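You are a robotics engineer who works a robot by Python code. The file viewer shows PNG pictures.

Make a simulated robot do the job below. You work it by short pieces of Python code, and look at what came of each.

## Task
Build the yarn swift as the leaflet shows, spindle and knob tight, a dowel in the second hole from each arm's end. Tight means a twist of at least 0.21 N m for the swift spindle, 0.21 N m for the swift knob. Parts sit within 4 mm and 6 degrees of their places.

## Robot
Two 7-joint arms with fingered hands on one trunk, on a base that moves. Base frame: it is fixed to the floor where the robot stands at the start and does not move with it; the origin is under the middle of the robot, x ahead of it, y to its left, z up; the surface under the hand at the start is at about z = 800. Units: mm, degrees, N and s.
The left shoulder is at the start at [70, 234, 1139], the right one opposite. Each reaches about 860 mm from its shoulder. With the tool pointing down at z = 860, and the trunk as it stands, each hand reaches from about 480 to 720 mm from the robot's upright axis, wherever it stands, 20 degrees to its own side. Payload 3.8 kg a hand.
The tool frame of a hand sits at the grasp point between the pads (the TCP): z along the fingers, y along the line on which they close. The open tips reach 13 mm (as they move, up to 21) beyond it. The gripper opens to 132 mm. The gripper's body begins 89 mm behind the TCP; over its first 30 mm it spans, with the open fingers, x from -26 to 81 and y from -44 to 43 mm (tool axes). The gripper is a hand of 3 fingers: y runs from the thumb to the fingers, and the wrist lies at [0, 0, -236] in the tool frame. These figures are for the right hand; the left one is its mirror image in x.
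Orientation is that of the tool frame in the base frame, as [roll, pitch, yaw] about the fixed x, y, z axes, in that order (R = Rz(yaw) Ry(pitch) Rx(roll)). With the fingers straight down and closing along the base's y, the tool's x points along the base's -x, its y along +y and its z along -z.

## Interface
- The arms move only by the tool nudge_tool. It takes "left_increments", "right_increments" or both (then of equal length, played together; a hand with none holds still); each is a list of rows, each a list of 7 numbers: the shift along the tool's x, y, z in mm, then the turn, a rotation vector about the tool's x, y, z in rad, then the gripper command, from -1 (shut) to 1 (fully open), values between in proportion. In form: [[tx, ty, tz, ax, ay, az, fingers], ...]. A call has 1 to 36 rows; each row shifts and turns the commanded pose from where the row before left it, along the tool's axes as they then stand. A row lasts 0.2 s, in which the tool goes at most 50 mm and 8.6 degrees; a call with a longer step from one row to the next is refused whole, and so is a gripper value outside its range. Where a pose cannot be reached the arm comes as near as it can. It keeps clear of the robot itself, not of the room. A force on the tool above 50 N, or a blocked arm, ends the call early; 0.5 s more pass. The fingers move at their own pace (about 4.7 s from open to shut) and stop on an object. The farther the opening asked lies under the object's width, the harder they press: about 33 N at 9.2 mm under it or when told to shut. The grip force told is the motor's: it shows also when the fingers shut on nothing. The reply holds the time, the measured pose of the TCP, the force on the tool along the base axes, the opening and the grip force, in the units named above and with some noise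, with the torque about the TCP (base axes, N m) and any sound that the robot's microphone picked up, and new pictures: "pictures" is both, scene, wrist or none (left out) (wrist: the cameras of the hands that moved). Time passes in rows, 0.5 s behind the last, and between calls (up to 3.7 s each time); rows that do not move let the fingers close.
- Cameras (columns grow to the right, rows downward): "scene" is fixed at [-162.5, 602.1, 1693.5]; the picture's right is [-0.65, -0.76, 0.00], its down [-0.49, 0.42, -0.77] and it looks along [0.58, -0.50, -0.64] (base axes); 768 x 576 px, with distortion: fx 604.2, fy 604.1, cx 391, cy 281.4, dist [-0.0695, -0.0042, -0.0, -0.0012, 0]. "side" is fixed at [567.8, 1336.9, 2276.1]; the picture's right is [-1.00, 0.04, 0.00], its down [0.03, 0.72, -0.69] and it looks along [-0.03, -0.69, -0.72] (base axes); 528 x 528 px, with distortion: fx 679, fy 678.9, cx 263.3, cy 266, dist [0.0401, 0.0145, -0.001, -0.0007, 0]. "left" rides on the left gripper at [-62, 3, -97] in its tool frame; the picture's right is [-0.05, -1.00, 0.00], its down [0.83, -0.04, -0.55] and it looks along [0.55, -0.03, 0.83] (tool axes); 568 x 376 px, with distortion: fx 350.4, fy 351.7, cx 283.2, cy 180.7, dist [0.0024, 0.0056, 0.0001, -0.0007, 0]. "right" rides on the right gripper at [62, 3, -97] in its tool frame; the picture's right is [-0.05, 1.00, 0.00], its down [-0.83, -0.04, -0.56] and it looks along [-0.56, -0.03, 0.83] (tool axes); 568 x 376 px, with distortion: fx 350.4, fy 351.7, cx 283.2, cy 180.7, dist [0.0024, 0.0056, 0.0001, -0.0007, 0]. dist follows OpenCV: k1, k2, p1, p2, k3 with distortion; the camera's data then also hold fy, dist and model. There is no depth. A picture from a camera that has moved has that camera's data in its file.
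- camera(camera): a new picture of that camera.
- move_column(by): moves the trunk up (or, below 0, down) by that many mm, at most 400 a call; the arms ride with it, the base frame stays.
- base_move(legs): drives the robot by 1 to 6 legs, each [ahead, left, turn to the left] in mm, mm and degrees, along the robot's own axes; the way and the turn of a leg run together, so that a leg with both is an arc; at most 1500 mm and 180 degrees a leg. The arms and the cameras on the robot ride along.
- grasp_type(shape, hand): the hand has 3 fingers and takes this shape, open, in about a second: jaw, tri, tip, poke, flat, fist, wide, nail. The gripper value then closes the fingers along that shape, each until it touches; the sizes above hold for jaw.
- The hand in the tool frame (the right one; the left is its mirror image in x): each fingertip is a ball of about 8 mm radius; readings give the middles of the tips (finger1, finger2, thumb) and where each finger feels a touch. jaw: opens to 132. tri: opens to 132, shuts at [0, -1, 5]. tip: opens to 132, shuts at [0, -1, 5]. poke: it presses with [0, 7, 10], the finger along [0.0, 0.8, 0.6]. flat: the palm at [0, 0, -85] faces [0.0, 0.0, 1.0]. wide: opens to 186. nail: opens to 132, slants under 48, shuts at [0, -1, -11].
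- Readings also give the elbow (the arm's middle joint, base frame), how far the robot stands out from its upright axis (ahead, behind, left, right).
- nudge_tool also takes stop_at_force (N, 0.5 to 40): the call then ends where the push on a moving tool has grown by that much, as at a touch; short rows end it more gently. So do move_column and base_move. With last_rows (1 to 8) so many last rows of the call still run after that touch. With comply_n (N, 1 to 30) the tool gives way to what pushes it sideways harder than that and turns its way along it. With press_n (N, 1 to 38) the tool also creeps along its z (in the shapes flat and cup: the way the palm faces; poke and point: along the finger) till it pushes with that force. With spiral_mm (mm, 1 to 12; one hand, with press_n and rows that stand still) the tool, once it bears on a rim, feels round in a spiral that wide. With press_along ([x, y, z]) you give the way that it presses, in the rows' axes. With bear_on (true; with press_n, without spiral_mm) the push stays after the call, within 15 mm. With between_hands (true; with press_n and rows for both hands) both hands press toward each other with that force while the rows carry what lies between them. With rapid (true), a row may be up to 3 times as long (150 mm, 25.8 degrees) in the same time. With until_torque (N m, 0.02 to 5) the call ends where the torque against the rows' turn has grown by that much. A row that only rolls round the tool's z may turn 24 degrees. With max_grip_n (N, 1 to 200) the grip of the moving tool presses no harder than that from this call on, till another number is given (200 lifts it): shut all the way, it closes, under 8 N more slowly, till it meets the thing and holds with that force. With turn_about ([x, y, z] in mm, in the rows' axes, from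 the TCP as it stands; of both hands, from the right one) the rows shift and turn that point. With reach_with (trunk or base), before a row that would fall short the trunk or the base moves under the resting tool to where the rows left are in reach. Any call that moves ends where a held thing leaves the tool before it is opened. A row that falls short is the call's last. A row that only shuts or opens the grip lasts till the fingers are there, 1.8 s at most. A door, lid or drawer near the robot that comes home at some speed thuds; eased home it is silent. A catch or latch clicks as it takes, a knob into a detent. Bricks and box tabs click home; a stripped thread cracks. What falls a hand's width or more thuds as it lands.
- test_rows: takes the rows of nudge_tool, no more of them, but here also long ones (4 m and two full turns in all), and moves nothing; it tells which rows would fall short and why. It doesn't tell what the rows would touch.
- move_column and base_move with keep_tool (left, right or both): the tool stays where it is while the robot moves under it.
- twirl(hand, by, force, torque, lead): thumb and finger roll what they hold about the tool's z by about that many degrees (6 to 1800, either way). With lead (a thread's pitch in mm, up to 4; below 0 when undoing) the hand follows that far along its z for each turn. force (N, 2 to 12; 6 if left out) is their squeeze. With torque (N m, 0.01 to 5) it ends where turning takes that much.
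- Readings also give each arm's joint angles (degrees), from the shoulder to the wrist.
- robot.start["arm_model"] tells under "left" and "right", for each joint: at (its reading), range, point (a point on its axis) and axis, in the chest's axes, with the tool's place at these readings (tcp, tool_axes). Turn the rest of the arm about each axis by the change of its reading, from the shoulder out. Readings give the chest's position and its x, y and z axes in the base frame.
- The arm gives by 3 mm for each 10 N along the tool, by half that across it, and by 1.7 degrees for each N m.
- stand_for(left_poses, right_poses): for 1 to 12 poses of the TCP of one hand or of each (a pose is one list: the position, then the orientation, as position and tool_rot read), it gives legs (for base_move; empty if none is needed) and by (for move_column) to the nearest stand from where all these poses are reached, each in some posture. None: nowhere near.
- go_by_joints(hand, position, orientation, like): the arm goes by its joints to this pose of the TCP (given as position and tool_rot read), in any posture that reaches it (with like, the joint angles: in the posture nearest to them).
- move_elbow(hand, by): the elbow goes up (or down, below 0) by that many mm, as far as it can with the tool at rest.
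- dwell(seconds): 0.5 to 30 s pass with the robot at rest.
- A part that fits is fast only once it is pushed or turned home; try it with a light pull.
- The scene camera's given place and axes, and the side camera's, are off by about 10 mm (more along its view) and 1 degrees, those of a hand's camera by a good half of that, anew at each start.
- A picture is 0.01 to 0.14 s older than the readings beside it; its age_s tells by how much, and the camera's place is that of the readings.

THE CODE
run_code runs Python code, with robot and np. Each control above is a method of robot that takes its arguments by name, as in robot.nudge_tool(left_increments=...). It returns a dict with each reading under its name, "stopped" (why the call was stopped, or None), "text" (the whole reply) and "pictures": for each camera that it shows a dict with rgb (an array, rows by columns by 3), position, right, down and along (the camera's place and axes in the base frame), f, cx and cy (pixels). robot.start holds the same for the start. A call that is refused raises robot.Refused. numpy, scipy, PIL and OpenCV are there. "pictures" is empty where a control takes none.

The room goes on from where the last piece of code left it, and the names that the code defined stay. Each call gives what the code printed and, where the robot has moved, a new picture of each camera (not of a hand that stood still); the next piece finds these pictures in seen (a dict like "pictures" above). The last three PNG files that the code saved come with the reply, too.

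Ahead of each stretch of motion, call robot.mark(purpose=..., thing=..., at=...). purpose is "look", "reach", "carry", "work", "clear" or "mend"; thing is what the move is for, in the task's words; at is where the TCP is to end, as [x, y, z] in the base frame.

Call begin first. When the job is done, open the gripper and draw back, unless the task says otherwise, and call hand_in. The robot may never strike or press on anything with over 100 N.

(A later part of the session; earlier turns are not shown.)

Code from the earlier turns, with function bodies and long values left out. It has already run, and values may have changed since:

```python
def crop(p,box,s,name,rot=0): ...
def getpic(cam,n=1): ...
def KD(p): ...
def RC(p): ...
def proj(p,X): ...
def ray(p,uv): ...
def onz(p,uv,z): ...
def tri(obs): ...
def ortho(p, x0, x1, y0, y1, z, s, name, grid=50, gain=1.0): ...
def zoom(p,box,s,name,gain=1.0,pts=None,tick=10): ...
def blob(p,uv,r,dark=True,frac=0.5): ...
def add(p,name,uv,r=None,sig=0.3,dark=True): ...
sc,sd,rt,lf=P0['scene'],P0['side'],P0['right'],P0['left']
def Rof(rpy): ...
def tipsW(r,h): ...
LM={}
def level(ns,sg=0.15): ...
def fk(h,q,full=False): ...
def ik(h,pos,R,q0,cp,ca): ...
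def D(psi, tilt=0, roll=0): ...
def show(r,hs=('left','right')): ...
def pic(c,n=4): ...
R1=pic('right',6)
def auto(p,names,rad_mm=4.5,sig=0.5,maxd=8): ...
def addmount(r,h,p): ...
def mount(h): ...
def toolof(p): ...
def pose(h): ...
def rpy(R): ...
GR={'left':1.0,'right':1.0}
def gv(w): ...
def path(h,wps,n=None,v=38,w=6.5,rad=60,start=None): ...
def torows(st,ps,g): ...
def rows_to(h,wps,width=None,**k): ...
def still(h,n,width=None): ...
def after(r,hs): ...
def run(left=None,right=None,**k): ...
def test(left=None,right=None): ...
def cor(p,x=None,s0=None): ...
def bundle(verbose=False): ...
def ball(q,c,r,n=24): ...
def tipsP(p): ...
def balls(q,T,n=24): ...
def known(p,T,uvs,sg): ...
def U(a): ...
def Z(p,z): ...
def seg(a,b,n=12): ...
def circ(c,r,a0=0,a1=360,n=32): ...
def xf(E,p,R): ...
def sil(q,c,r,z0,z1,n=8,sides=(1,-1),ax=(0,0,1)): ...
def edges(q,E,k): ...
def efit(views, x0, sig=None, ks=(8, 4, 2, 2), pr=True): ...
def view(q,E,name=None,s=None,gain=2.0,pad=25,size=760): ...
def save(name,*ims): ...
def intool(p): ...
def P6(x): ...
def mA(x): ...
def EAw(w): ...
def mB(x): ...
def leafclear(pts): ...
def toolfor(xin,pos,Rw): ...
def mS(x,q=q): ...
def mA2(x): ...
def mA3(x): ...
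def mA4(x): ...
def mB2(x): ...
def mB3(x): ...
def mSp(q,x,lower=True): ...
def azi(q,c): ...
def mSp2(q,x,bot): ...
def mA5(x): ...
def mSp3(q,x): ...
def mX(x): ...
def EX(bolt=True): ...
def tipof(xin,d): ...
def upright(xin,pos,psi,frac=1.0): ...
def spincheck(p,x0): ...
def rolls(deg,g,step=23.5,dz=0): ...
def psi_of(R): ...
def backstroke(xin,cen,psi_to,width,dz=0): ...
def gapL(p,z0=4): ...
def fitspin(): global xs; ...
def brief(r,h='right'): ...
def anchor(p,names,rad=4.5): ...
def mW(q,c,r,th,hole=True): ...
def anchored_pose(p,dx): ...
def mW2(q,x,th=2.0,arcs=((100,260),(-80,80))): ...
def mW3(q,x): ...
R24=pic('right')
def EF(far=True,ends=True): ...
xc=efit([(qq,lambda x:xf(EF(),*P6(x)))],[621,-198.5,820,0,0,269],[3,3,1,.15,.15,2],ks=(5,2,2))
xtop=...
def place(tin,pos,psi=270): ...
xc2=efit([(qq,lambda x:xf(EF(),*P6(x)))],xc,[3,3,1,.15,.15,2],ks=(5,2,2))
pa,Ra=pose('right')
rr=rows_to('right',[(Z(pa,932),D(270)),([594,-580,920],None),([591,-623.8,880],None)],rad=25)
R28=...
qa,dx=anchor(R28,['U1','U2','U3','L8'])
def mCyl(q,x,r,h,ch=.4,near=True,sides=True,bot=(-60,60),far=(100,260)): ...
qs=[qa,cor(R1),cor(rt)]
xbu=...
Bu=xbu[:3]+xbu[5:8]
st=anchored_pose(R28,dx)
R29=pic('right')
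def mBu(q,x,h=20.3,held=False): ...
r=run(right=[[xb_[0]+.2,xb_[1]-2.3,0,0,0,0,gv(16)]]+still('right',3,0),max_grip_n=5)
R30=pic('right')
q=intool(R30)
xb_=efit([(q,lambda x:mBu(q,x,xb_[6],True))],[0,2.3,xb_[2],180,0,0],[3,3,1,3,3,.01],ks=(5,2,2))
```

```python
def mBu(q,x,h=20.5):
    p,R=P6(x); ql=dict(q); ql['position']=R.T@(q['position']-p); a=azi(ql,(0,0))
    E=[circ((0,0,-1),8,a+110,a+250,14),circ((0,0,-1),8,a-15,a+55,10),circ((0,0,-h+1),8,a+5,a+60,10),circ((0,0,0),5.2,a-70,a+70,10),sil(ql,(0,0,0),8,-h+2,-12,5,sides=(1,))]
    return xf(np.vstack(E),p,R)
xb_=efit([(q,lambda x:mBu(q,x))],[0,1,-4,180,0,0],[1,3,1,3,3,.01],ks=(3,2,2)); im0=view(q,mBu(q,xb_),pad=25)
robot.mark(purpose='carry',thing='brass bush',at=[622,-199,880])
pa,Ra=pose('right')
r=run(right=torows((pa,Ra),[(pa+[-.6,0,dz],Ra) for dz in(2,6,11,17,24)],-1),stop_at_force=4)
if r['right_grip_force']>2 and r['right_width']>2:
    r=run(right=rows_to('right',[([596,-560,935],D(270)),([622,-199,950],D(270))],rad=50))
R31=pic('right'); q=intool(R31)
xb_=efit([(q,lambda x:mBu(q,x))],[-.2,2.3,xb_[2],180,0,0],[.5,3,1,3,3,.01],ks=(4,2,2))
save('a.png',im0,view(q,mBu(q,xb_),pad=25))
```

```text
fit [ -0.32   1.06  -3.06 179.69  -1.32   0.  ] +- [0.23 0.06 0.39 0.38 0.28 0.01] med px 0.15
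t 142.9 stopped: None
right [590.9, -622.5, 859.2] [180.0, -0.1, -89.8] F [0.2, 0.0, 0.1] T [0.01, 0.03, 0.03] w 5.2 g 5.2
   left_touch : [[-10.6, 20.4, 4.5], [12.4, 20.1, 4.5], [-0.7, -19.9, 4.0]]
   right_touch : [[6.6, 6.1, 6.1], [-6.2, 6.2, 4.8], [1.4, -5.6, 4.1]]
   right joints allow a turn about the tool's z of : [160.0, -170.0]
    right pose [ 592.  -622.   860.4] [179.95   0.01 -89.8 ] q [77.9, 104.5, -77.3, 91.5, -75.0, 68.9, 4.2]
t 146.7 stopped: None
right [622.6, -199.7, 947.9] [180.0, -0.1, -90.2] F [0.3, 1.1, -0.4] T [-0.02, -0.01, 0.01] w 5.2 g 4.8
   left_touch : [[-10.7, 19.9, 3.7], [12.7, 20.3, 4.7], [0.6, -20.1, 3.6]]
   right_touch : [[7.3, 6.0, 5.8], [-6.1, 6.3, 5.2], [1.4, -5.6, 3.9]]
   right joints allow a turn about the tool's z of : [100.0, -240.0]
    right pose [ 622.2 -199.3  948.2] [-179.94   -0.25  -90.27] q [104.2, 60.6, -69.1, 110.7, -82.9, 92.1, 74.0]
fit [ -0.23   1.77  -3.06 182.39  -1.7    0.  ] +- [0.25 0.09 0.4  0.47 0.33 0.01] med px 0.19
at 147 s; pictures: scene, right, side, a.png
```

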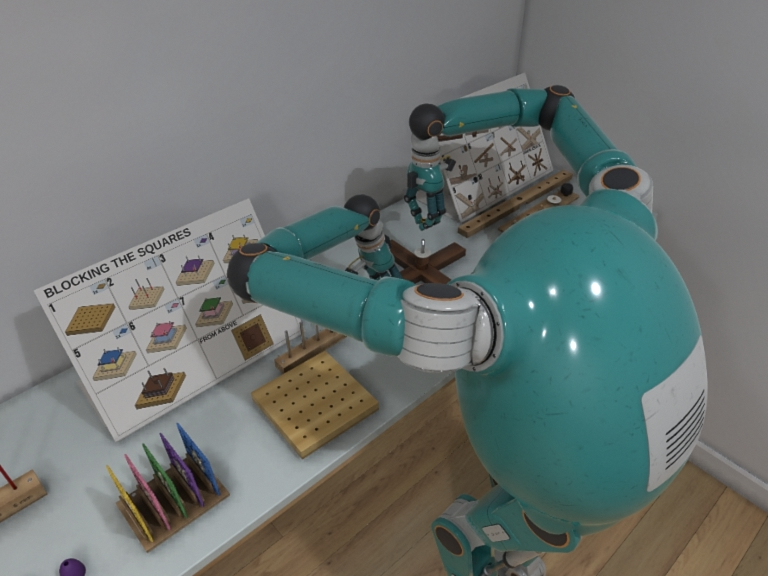

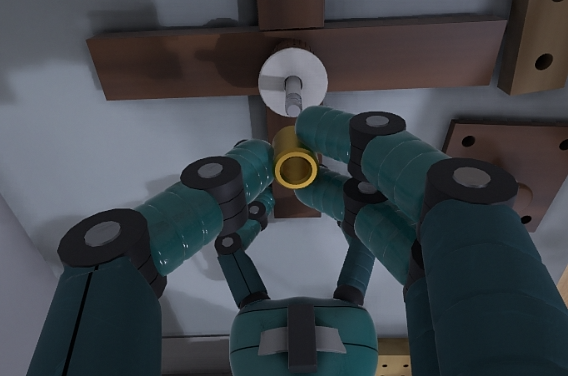

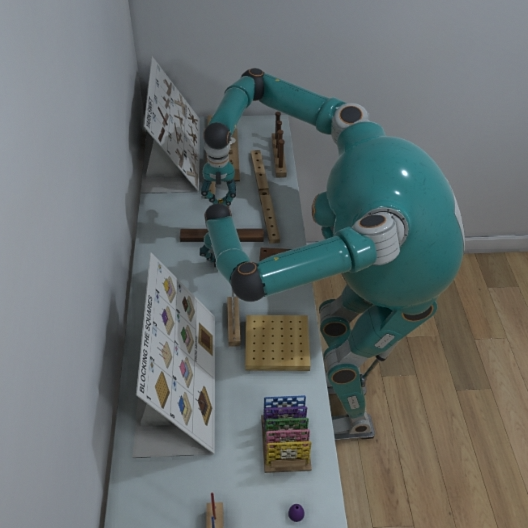

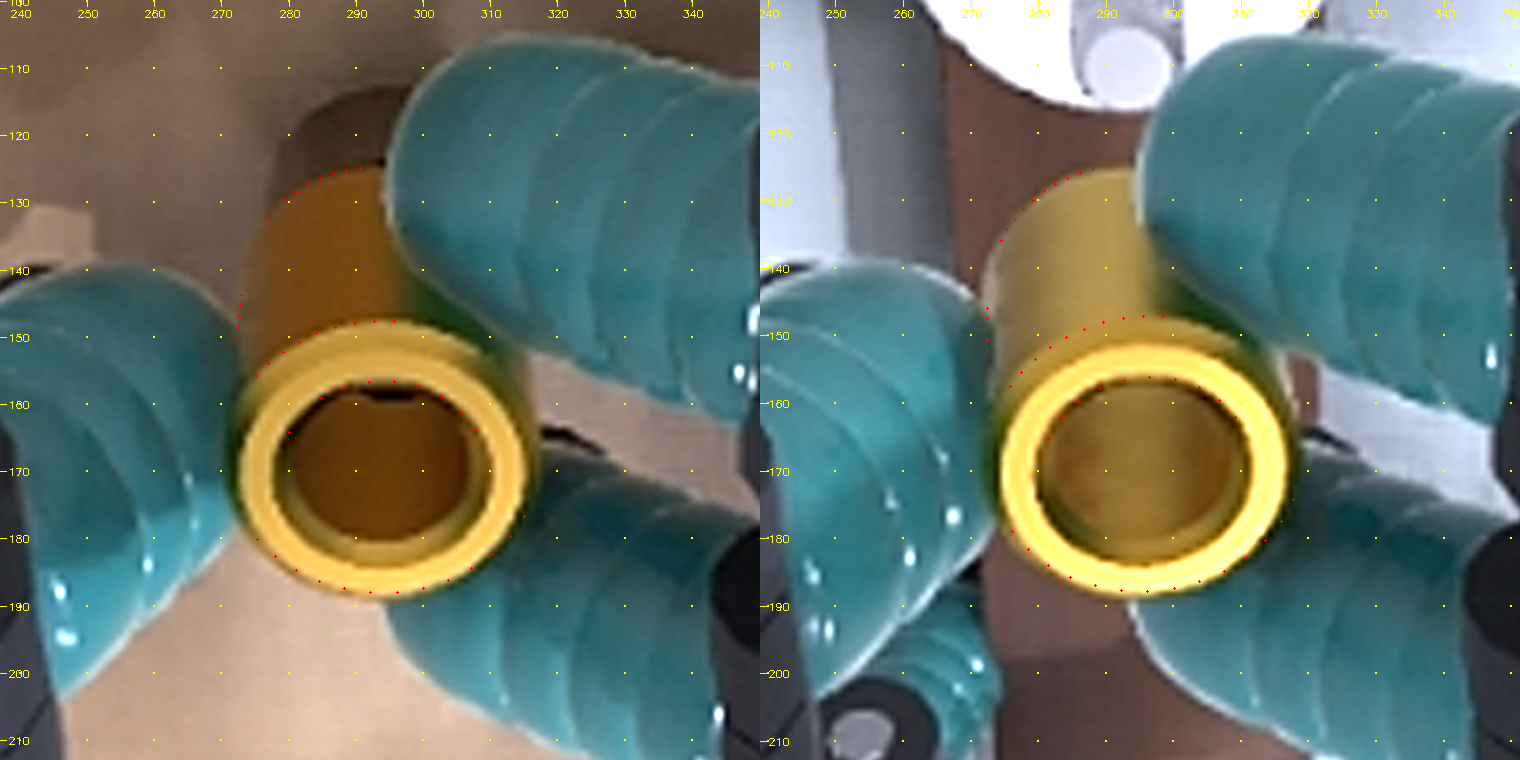

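```python
SOFF=xtop-xc[:2]
def feetfit(p,x0,E=None,ks=(6,2,2)):
    E=EF() if E is None else E
    return efit([(cor(p),lambda x:xf(E,*P6(x)))],[x0[0],x0[1],820,0,0,x0[5]],[3,3,1,.15,.15,2],ks=ks)
xc=feetfit(R31,xc2); qq=cor(R31)
xt=efit([(qq,lambda x:np.vstack([circ((x[0],x[1],xc[2]+79.5),3,180,360,20),sil(qq,(x[0],x[1],xc[2]),4,50,77)]))],xc[:2]+SOFF,ks=(2,2)); print(xt-xc[:2],SOFF)
xb_[4]=-.6; BIN=tipof(xb_,-20.5); print(BIN)
pT,RT_=upright(BIN,[*(xc[:2]+SOFF),xc[2]+79.5+2.5],270,.7)
r=run(right=rows_to('right',[(pT+[0,0,14],RT_),(pT,None)],n=5,rad=6))
R32=pic('right'); xc2=feetfit(R32,xc); a,R=toolof(R32)
err=xc2[:3]+[*SOFF,79.5]-(a+R@BIN[:3]); print('stud - bush',err)
```

```text
fit [ 620.81 -198.73  820.53   -0.03   -0.05  268.49] +- [0.08 0.06 0.14 0.07 0.14 0.04] med px 0.13
fit [ 620.92 -198.96] +- [0.05 0.06] med px 0.08
[ 0.11137234 -0.22509721] [ 0.22034131 -0.28504217]
[ -0.44857945   0.92090281  17.41617082 182.3874735   -0.6          0.        ]
t 148.1 stopped: None
right [622.2, -199.7, 919.9] [178.6, -0.2, -89.8] F [-0.1, -0.5, -1.0] T [0.01, -0.01, 0.04] w 5.1 g 5.2
   left_touch : [[-10.5, 19.9, 3.3], [11.8, 19.8, 5.4], [-0.1, -20.3, 4.2]]
   right_touch : [[7.1, 5.9, 5.0], [-5.5, 5.9, 5.4], [1.3, -6.3, 3.9]]
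   right joints allow a turn about the tool's z of : [100.0, -240.0]
    right pose [ 622.5 -199.1  919.7] [178.69  -0.29 -89.77] q [101.4, 59.5, -70.5, 109.9, -84.9, 90.4, 72.8]
fit [ 620.9  -198.51  819.81   -0.08   -0.06  268.57] +- [0.07 0.05 0.11 0.06 0.14 0.03] med px 0.13
stud - bush [-0.06820082 -0.07103064 -3.0478373 ]
at 148 s; pictures: scene, right, side
```

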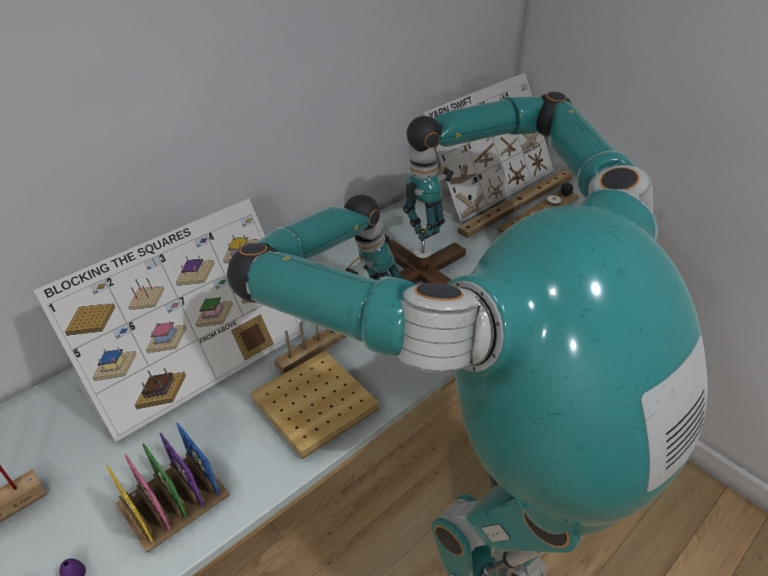

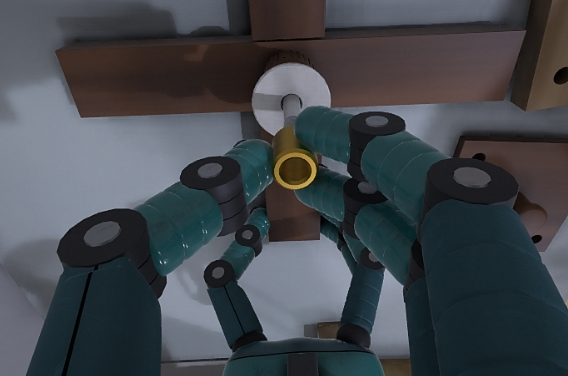

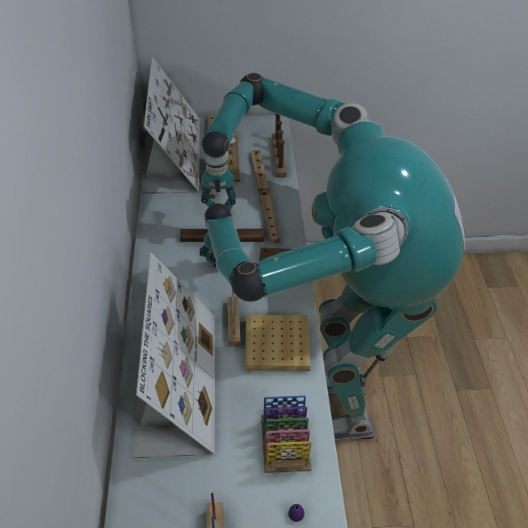

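```python
pa,Ra=pose('right')
r=run(right=torows((pa,Ra),[(pa+[0,.1,-dz],Ra) for dz in(2,4,7,11,16,21,26,31,35,38,39.6)],-1),stop_at_force=3)
R33=pic('right'); q=intool(R33)
xb2_=efit([(q,lambda x:mBu(q,x)[14:])],xb_,[.5,3,2,3,3,.01],ks=(4,2,2))
save('a.png',view(q,mBu(q,xb2_),pad=45,gain=1.8))
```

```text
t 150.5 stopped: None
right [622.4, -198.6, 880.3] [178.6, -0.2, -89.8] F [0.1, 0.0, 0.1] T [0.05, -0.02, -0.04] w 5.1 g 5.6
   left_touch : [[-11.6, 21.0, 4.5], [11.9, 20.4, 4.8], [0.2, -19.3, 3.9]]
   right_touch : [[7.9, 5.9, 4.8], [-5.6, 5.7, 4.6], [1.0, -5.1, 2.9]]
   right joints allow a turn about the tool's z of : [100.0, -240.0]
    right pose [ 621.6 -199.6  880.9] [178.58  -0.31 -89.77] q [97.7, 58.1, -72.5, 109.9, -89.2, 87.2, 73.1]
fit [ -0.44   1.36  -2.94 182.02  -1.44  -0.  ] +- [0.42 0.07 0.78 0.39 0.34 0.01] med px 0.1
at 151 s; pictures: scene, right, side, a.png
```

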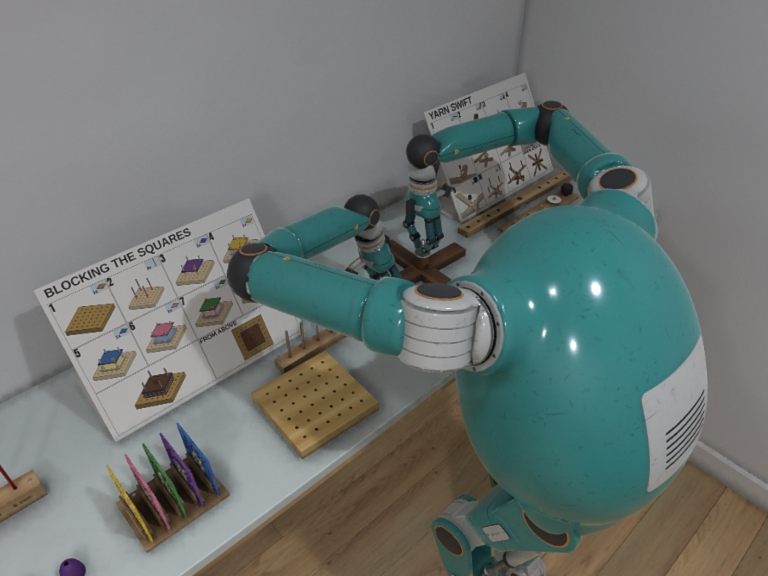

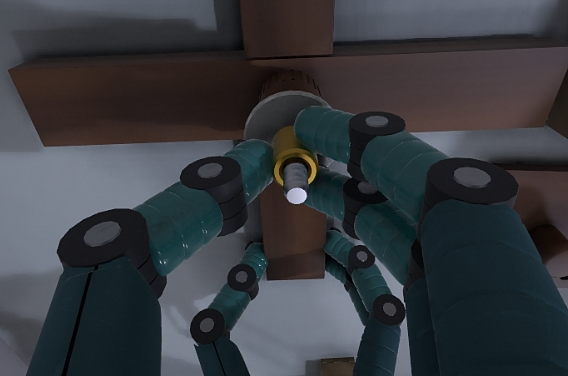

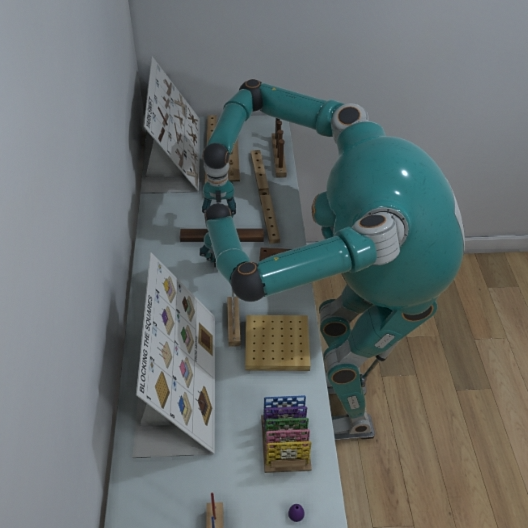

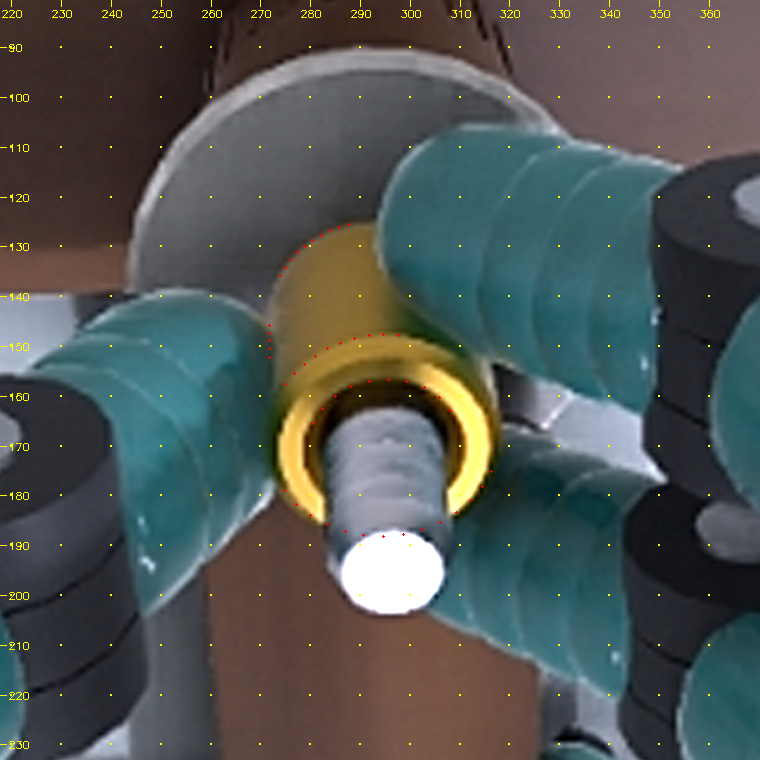

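```python
robot.mark(purpose='clear',thing='brass bush',at=[622,-199,925])
r=run(right=[[0,0,.6,0,0,0,-1]]+still('right',1,22))
R34=pic('right',3)
LC=np.mean([LM[f'L{i}'] for i in range(1,9)],0); d=LM['L8']-LM['L1']; LPSI=np.degrees(np.arctan2(d[1],d[0]))%360; gA=LC+36*U(LPSI); print(LC,LPSI,gA)
pa,Ra=pose('right')
rr=rows_to('right',[(Z(pa,930),D(270)),(Z(gA+[12,20,0],915),D(LPSI)),(Z(gA,862),None)],rad=25,width=54)
if test(right=rr+[[0,0,47,0,0,0,0]]):
    robot.mark(purpose='reach',thing='lower swift arm',at=Z(gA,815.5).tolist())
    r=run(right=rr)
    R35=pic('right')
save('a.png',view(intool(R34),mBu(q,xb2_),pad=45,gain=1.8))
```

```text
t 151.8 stopped: None
right [621.9, -197.5, 878.4] [178.6, -0.2, -89.8] F [0.4, -0.3, 0.4] T [0.01, 0.02, 0.03] w 21.7 g 0.0
   left_touch : [[-10.4, 19.6, 4.1], [11.9, 19.9, 4.4], [-0.3, -19.1, 4.3]]
   right joints allow a turn about the tool's z of : [100.0, -240.0]
    right pose [ 621.3 -198.1  880.1] [178.67  -0.24 -89.76] q [97.6, 58.1, -72.5, 109.9, -89.4, 87.1, 73.1]
[ 478.53412363 -397.75619215  818.26728464] 275.59923099442994 [ 482.04662715 -433.5844257   818.26728464]
every row is in reach
right fingertips at the last pose, as now bent (base frame): [[464.0, -448.0, 810.0], [462.0, -424.0, 810.0], [502.0, -433.0, 811.0]]
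t 154.9 stopped: None
right [483.2, -434.7, 861.1] [180.0, 0.0, -84.4] F [-0.3, 0.2, -0.4] T [-0.04, -0.02, 0.01] w 53.6 g 0.1
   left_touch : [[-11.0, 20.0, 4.8], [12.3, 19.5, 5.3], [0.0, -19.6, 4.0]]
   right joints allow a turn about the tool's z of : [130.0, -210.0]
    right pose [ 482.7 -434.9  861.6] [-179.98    0.01  -84.33] q [76.3, 111.3, -72.3, 137.8, -89.0, 65.7, 41.9]
at 155 s; pictures: scene, right, side, a.png
```

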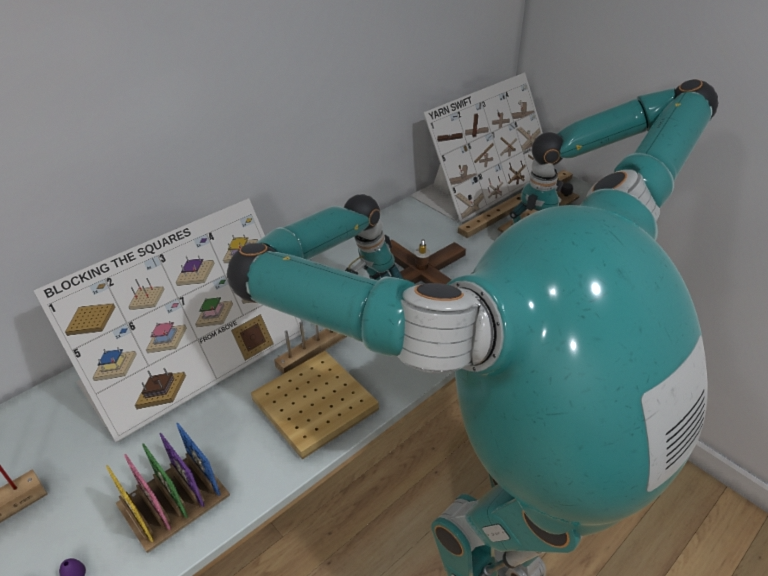

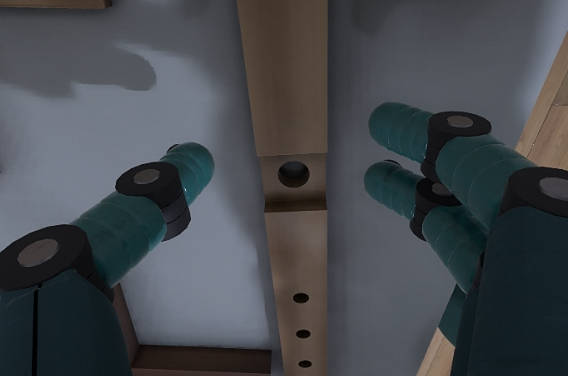

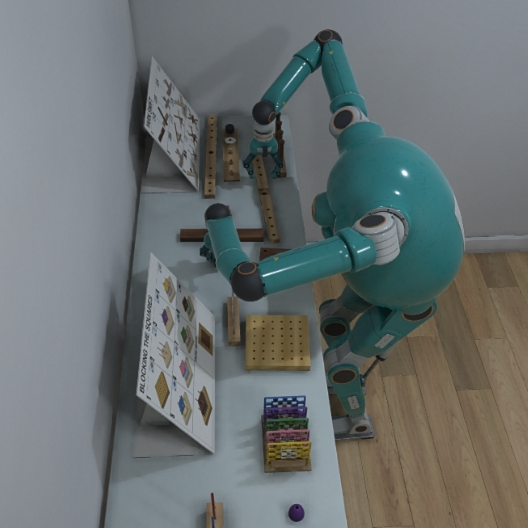

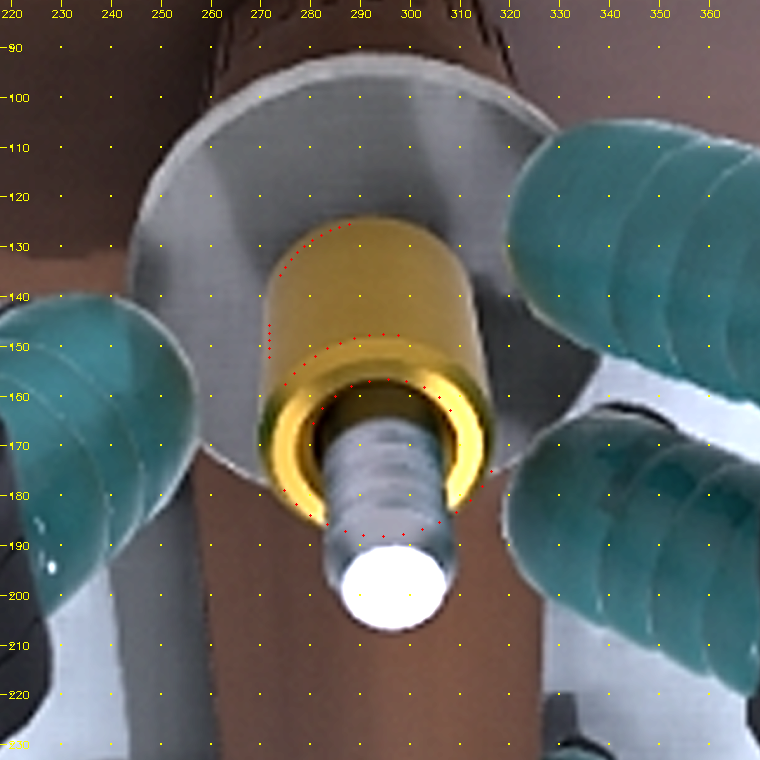

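```python
def EL(w=16,nw=16.7,rh=9,rs=5,xmax=70,held=False):
    E=[seg((52 if held else 20,s*w,0),(xmax,s*w,0)) for s in(1,-1)]+[seg((-20,s*w,0),(-75 if held else -160,s*w,0)) for s in(1,-1)]
    E+=[seg((nw,-w+1,0),(nw,w-1,0),8),seg((-nw,-w+1,0),(-nw,w-1,0),8),seg((-nw,-w+1,-9),(-nw,w-1,-9),8),circ((0,0,-9),rh,0,360,24)]
    if not held: E+=[circ((-d,0,0),rs,0,360,12) for d in(90,130,170)]
    return np.vstack(E)
q=cor(R35)
xl=efit([(q,lambda x:xf(EL(*x[6:10]),*P6(x)))],[*LC,0,0,LPSI,16,16.7,9,5],[3,3,1.5,.15,.15,1,2,2,2,2],ks=(6,3,2,2))
im=view(q,xf(EL(*xl[6:10]),*P6(xl)))
gA=xl[:3]+36*U(xl[5])+1.0*U(xl[5]+90)
r=run(right=rows_to('right',[(Z(gA,835),D(xl[5])),(Z(gA,xl[2]-2.6),None)],n=5,rad=6,width=48))
r=run(right=still('right',2,0),max_grip_n=200)
R36=pic('right'); q=intool(R36); DIM=xl[6:10]
xa=efit([(q,lambda x:xf(EL(*DIM,xmax=85,held=True),*P6(x)))],[-36,-1,-3,180,0,0])
save('a.png',im,view(q,xf(EL(*DIM,xmax=85,held=True),*P6(xa))))
```

```text
fit [ 479.62 -397.18  818.45   -0.     -0.12  275.74   16.99   17.43    8.35    5.06] +- [0.03 0.27 0.41 0.14 0.1  0.02 0.06 0.07 0.05 0.06] med px 0.11
t 156.3 stopped: None
right [482.7, -433.3, 815.5] [180.0, 0.0, -84.4] F [-0.5, -0.4, 0.1] T [0.0, -0.01, -0.01] w 47.6 g 0.1
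   left_touch : [[-11.3, 19.8, 5.1], [11.8, 19.0, 5.4], [-0.3, -20.2, 4.2]]
   right joints allow a turn about the tool's z of : [120.0, -210.0]
    right pose [ 484.2 -433.   815.6] [-179.98   -0.07  -84.52] q [71.1, 106.2, -75.1, 135.9, -97.3, 61.4, 45.7]
t 157.7 stopped: None
right [482.5, -433.0, 815.4] [180.0, 0.0, -84.4] F [-0.7, -0.3, -0.2] T [-0.01, -0.03, 0.01] w 29.9 g 32.6
   left_mean force : [-0.24, 0.14, 0.67]
   left_touch : [[-10.7, 20.3, 5.0], [12.9, 20.1, 4.7], [0.4, -20.0, 3.4]]
   right_mean force : [-0.01, -0.1, -0.02]
   right_touch : [[11.9, 17.8, 5.3], [-11.4, 18.3, 4.4], [-0.3, -16.4, 3.0]]
   right joints allow a turn about the tool's z of : [120.0, -210.0]
    right pose [ 483.9 -432.8  815.5] [-179.97   -0.06  -84.5 ] q [71.1, 106.2, -75.1, 136.0, -97.4, 61.4, 45.8]
fit [-36.32   0.26  -3.64 180.92   0.18  -0.24] +- [0.12 0.03 0.12 0.26 0.09 0.02] med px 0.12
at 158 s; pictures: scene, right, side, a.png
```

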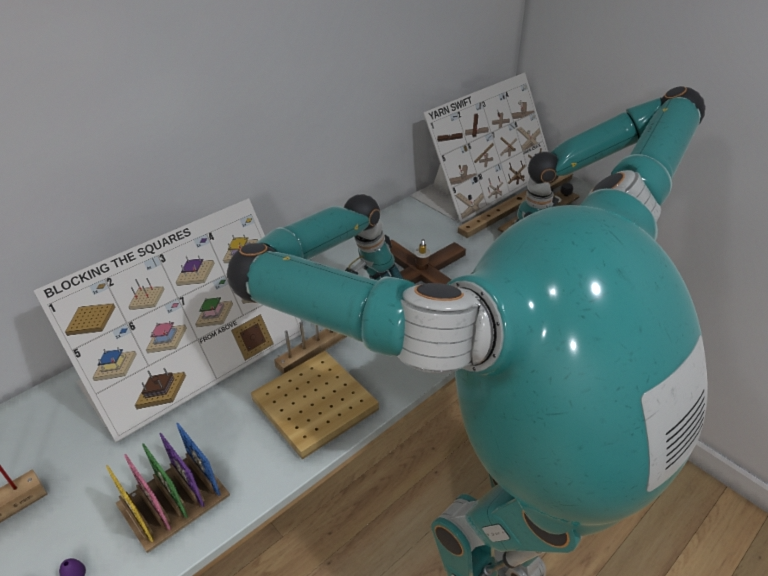

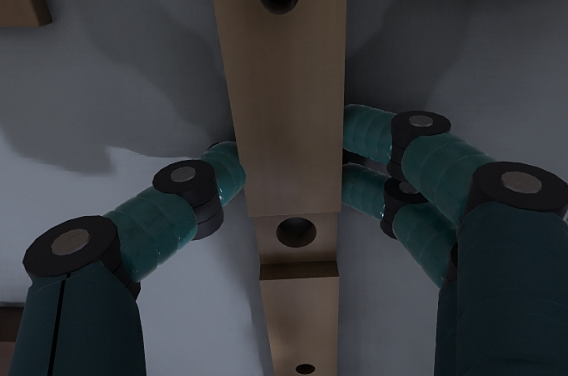

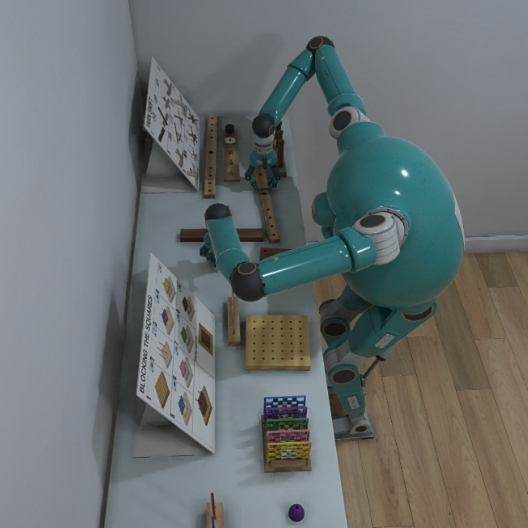

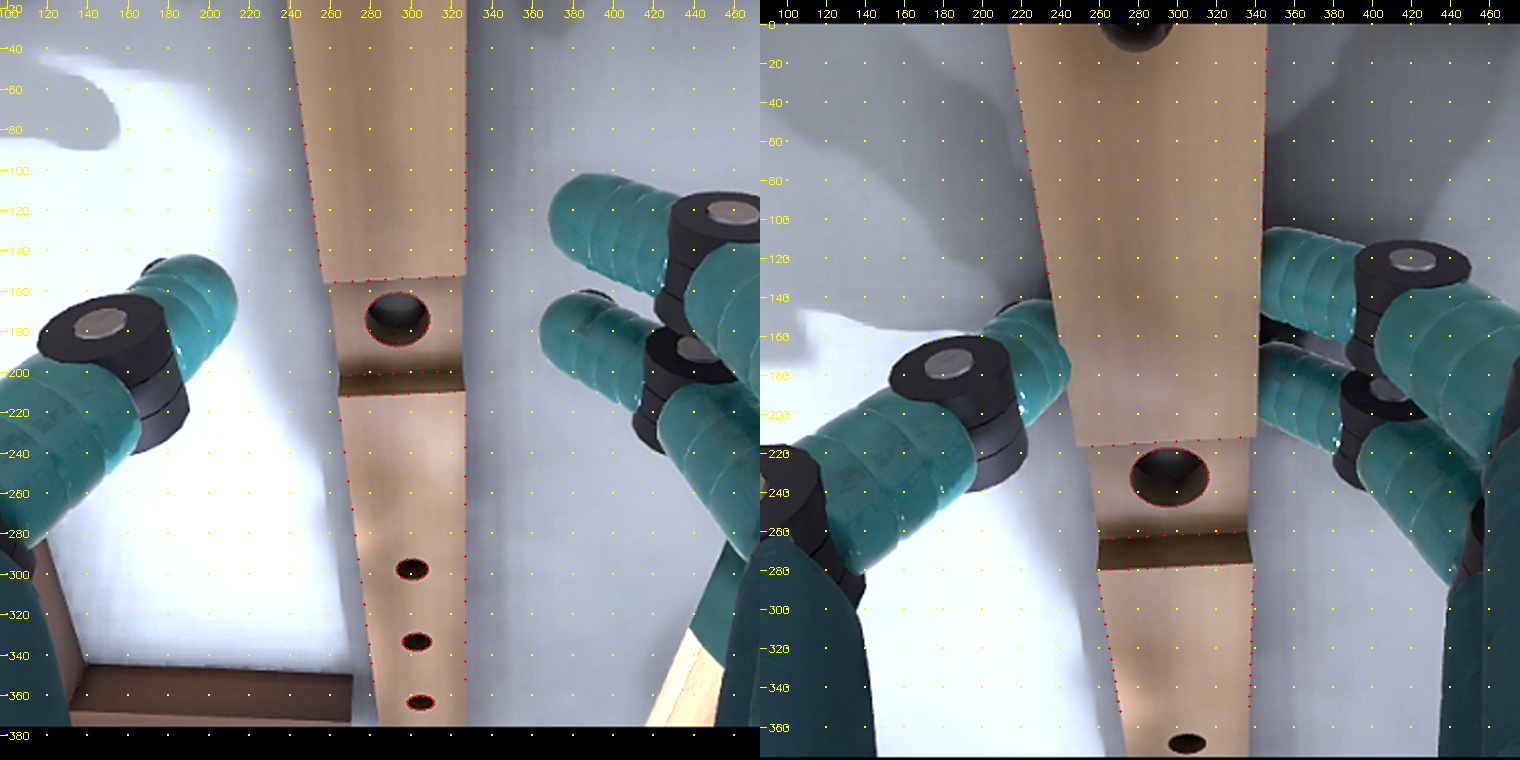

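```python
for n,a,b in(('thumb',(230,231),(210,326)),('finger',(360,222),(393,310))):
    X,e=tri([(cor(R24),a),(cor(R33),b)]); v=X-xc2[:3]; print(n,X.round(),e,'dist to arm lines',abs(np.cross(U(313.55),v)[2]).round(1),abs(np.cross(U(223.55),v)[2]).round(1))
CR=np.array([621.1,-198.9,820]); FY=268.55
pT=CR+36.3*U(FY+45)
pa,Ra=pose('right')
robot.mark(purpose='carry',thing='lower swift arm',at=Z(pT,879).tolist())
r=run(right=rows_to('right',[(Z(pa,880),None)],n=5))
R37=pic('right'); q=intool(R37)
mLh=lambda x:xf(np.vstack([EL(*DIM,xmax=85,held=True),circ((-90,0,0),5.05,0,360,12),circ((90,0,0),5.05,130,230,8)]),*P6(x))
xa=efit([(q,mLh)],xa)
```

```text
thumb [674. -85. 863.] [array([0.5, 0.1]), array([-0.7, -0. ])] dist to arm lines 116.4 45.9
finger [573. -89. 863.] [array([ 4.5, -2. ]), array([-6. ,  2.4])] dist to arm lines 40.5 112.3
t 159.1 stopped: None
right [484.6, -432.8, 881.4] [180.0, -0.1, -84.4] F [-0.2, 0.6, -2.0] T [-0.07, -0.01, 0.02] w 29.2 g 32.9
   left_touch : [[-10.6, 19.9, 5.0], [12.1, 20.6, 4.4], [0.5, -19.6, 4.1]]
   right_touch : [[12.3, 18.3, 4.5], [-11.9, 17.4, 4.6], [-0.7, -15.6, 3.2]]
   right joints allow a turn about the tool's z of : [130.0, -210.0]
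    right pose [ 483.9 -433.8  881.5] [-179.91   -0.11  -84.42] q [76.6, 112.5, -68.5, 138.0, -85.4, 68.3, 41.2]
fit [-36.97   0.28  -1.88 181.24   2.17  -0.21] +- [0.05 0.03 0.07 0.27 0.05 0.02] med px 0.13
at 159 s; pictures: scene, right, side
```

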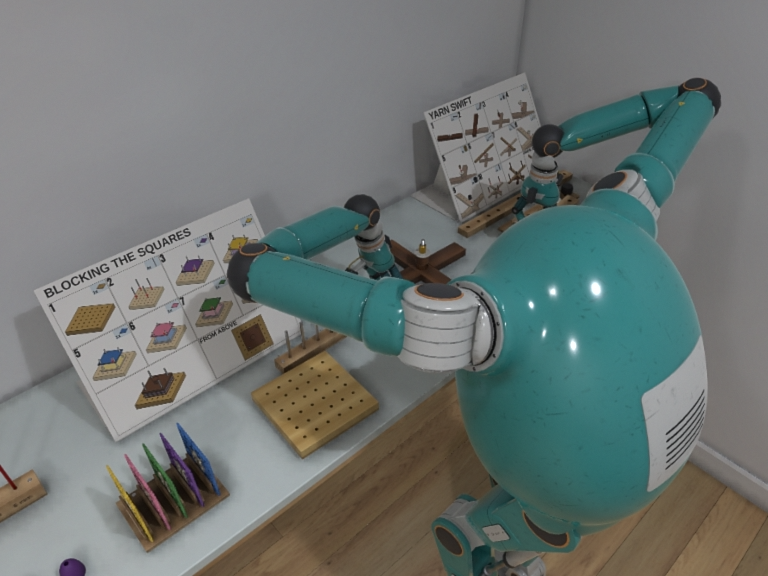

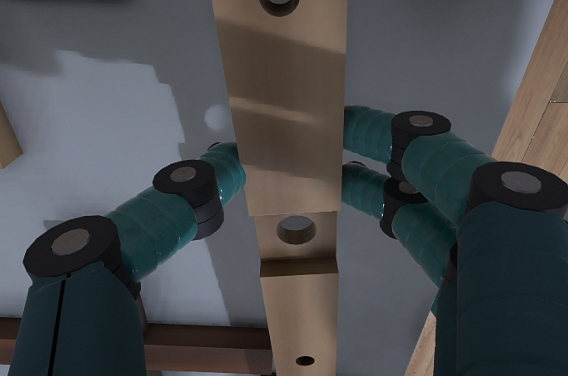

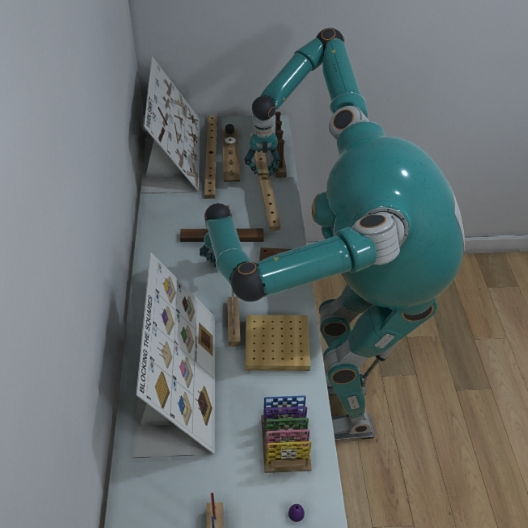

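```python
pT,RT_=toolfor(xa,Z(CR,927),Rof([0,0,FY+45]))
pa,Ra=pose('right')
pm,Rm=toolfor(xa,[520,-350,932],Rof([0,0,287]))
rr=rows_to('right',[(pm,Rm),(pT,RT_)],rad=40,v=30,w=5)
if test(right=rr):
    r=run(right=rr)
    R38=pic('right'); xa=efit([(intool(R38),mLh)],xa)
    def EFall():
        E=[]
        for s in(1,-1):
            for t in(1,-1): E+=[seg((t*24,s*20,0),(t*128,s*20,0),16),seg((s*20,t*24,0),(s*20,t*128,0),16)]
            E+=[seg((s*130,-18,0),(s*130,18,0),6),seg((-18,s*130,0),(18,s*130,0),6)]
        return np.vstack(E)
    zoom(R38,(0,0,568,376),2.8,'a.png',gain=2.3,tick=20,pts=proj(cor(R38),xf(EFall(),*P6(xc2))[:,:3]))
```

```text
every row is in reach
right fingertips at the last pose, as now bent (base frame): [[638.0, -249.0, 917.0], [621.0, -231.0, 918.0], [662.0, -209.0, 919.0]]
t 162.0 stopped: None
right [647.0, -223.8, 922.2] [178.6, 2.3, -47.0] F [0.8, 0.1, -2.2] T [-0.06, -0.03, -0.02] w 29.2 g 32.6
   left_touch : [[-11.1, 19.5, 5.0], [12.9, 20.6, 5.5], [-0.4, -19.5, 3.7]]
   right_touch : [[11.8, 17.7, 4.6], [-12.0, 18.3, 4.6], [0.4, -16.5, 2.9]]
   right joints allow a turn about the tool's z of : [150.0, -190.0]
    right pose [ 647.5 -223.9  922.8] [178.58   2.15 -47.09] q [100.5, 61.6, -68.9, 104.4, -83.5, 91.5, 22.5]
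fit [-36.94   0.26  -1.93 181.26   2.27  -0.21] +- [0.06 0.03 0.07 0.27 0.05 0.02] med px 0.22
at 162 s; pictures: scene, right, side, a.png
```

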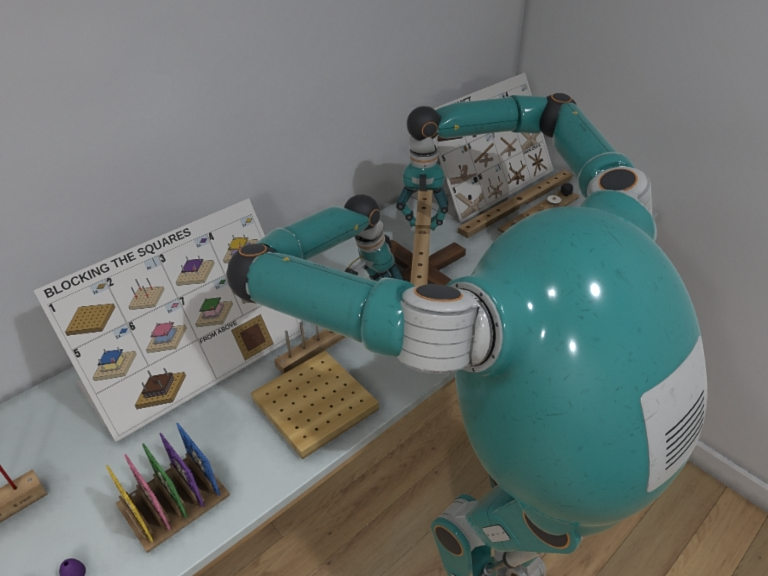

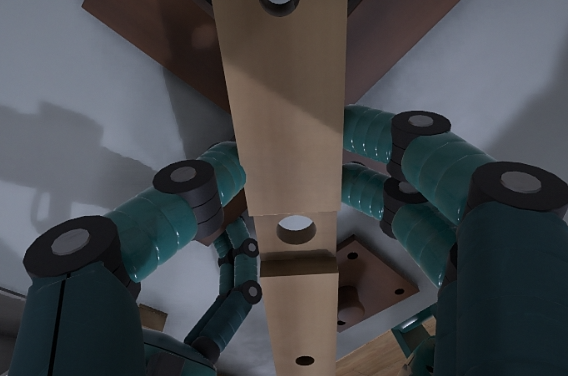

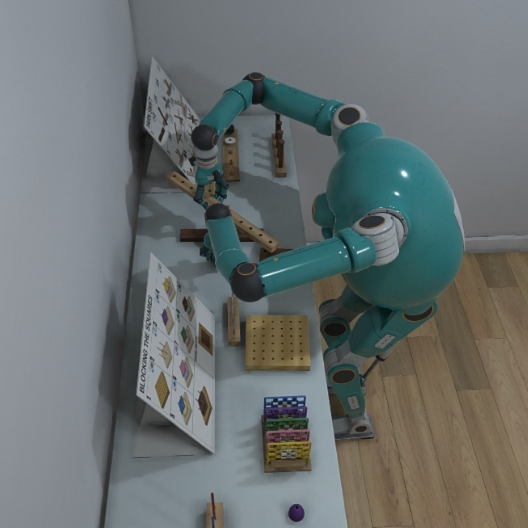

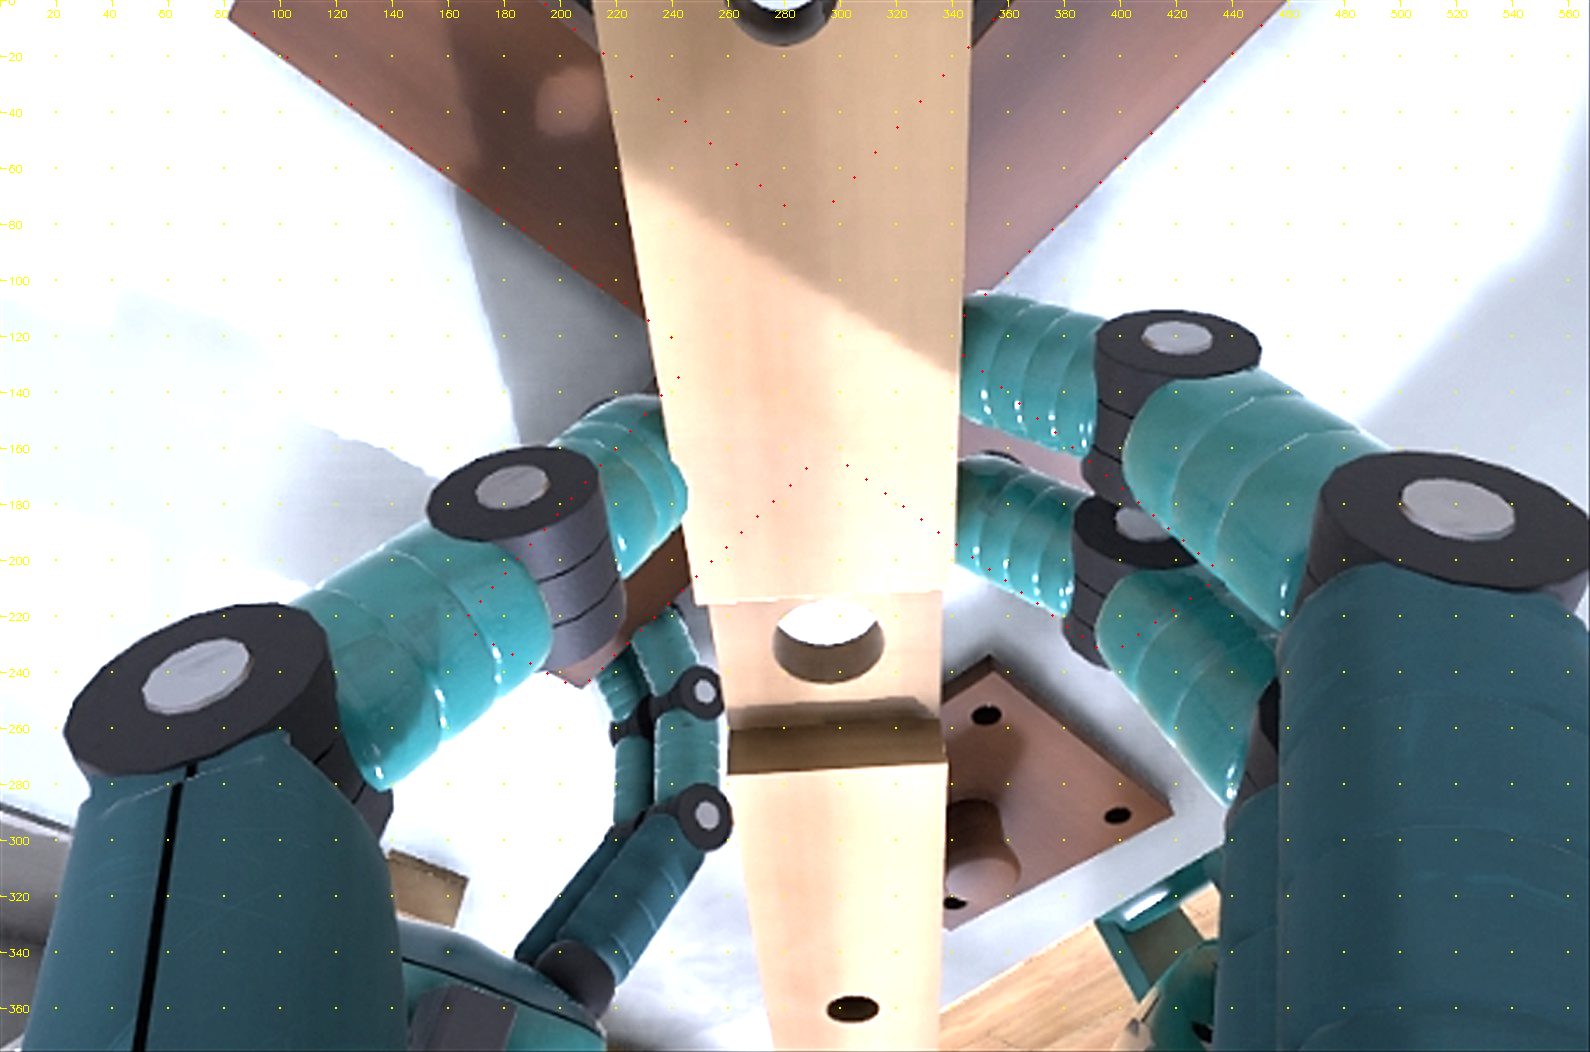

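```python
E45=np.vstack([seg((-20,40,0),(-20,125,0)),seg((38,-20,0),(95,-20,0)),seg((20,76,0),(20,86,0),4),seg((62,20,0),(68,20,0),3),seg((-130,-18,0),(-130,-8,0),4)])
xc=feetfit(R38,xc2,E45,ks=(4,2,2)); a,R=toolof(R38); print('hole',a+R@tipof(xa,-18)[:3])
pT,RT_=toolfor(xa,xc[:3]+[*SOFF,84.5],Rof([0,0,xc[5]+45]))
st=pose('right')
r=run(right=torows(st,[(pT+[0,0,dz],RT_) for dz in(18,14,9,4,0)],-1),stop_at_force=3)
R39=pic('right'); q=intool(R39)
mLh2=lambda x:xf(np.vstack([EL(*DIM,xmax=85,held=True)[:-24],circ((-90,0,0),5.05,0,360,12),circ((90,0,0),5.05,130,230,8)]),*P6(x))
xa=efit([(q,mLh2)],xa,ks=(3,2,2))
xc2=feetfit(R39,xc,E45[:-4],ks=(4,2,2)); a,R=toolof(R39); print('hole',a+R@tipof(xa,-18)[:3],'stud',xc2[:2]+SOFF,rpy(R@Rof(xa[3:6])))
save('a.png',view(cor(R39),circ(xc2[:3]+[*SOFF,79.5],3),pad=40,gain=1.8))
```

```text
fit [ 620.4  -198.3   819.83    0.03   -0.12  268.84] +- [0.27 0.3  0.46 0.14 0.12 0.14] med px 0.11
hole [ 622.22408785 -197.16411419  908.09645226]
t 163.4 stopped: None
right [644.9, -225.2, 900.1] [178.4, 2.5, -46.0] F [-0.2, 1.7, -1.8] T [-0.04, -0.04, 0.0] w 29.2 g 32.8
   left_touch : [[-11.3, 20.3, 4.9], [12.6, 19.7, 5.0], [0.4, -20.0, 4.0]]
   right_touch : [[11.7, 18.0, 4.9], [-11.4, 17.9, 4.8], [0.0, -16.0, 2.9]]
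   right joints allow a turn about the tool's z of : [150.0, -190.0]
    right pose [ 644.8 -226.6  900. ] [178.5    2.41 -45.98] q [98.2, 61.4, -69.7, 105.0, -85.4, 89.6, 21.5]
fit [-36.96   0.24  -1.96 181.35   2.36  -0.19] +- [0.05 0.03 0.08 0.37 0.05 0.02] med px 0.15
fit [ 620.11 -199.85  820.28    0.01   -0.01  268.9 ] +- [0.34 0.35 0.56 0.14 0.14 0.15] med px 0.02
hole [ 619.03063353 -200.2569676   885.50379927] stud [ 620.32581579 -200.13215782] [ -0.14584404   0.05655708 -45.72332879]
at 163 s; pictures: scene, right, side, a.png
```

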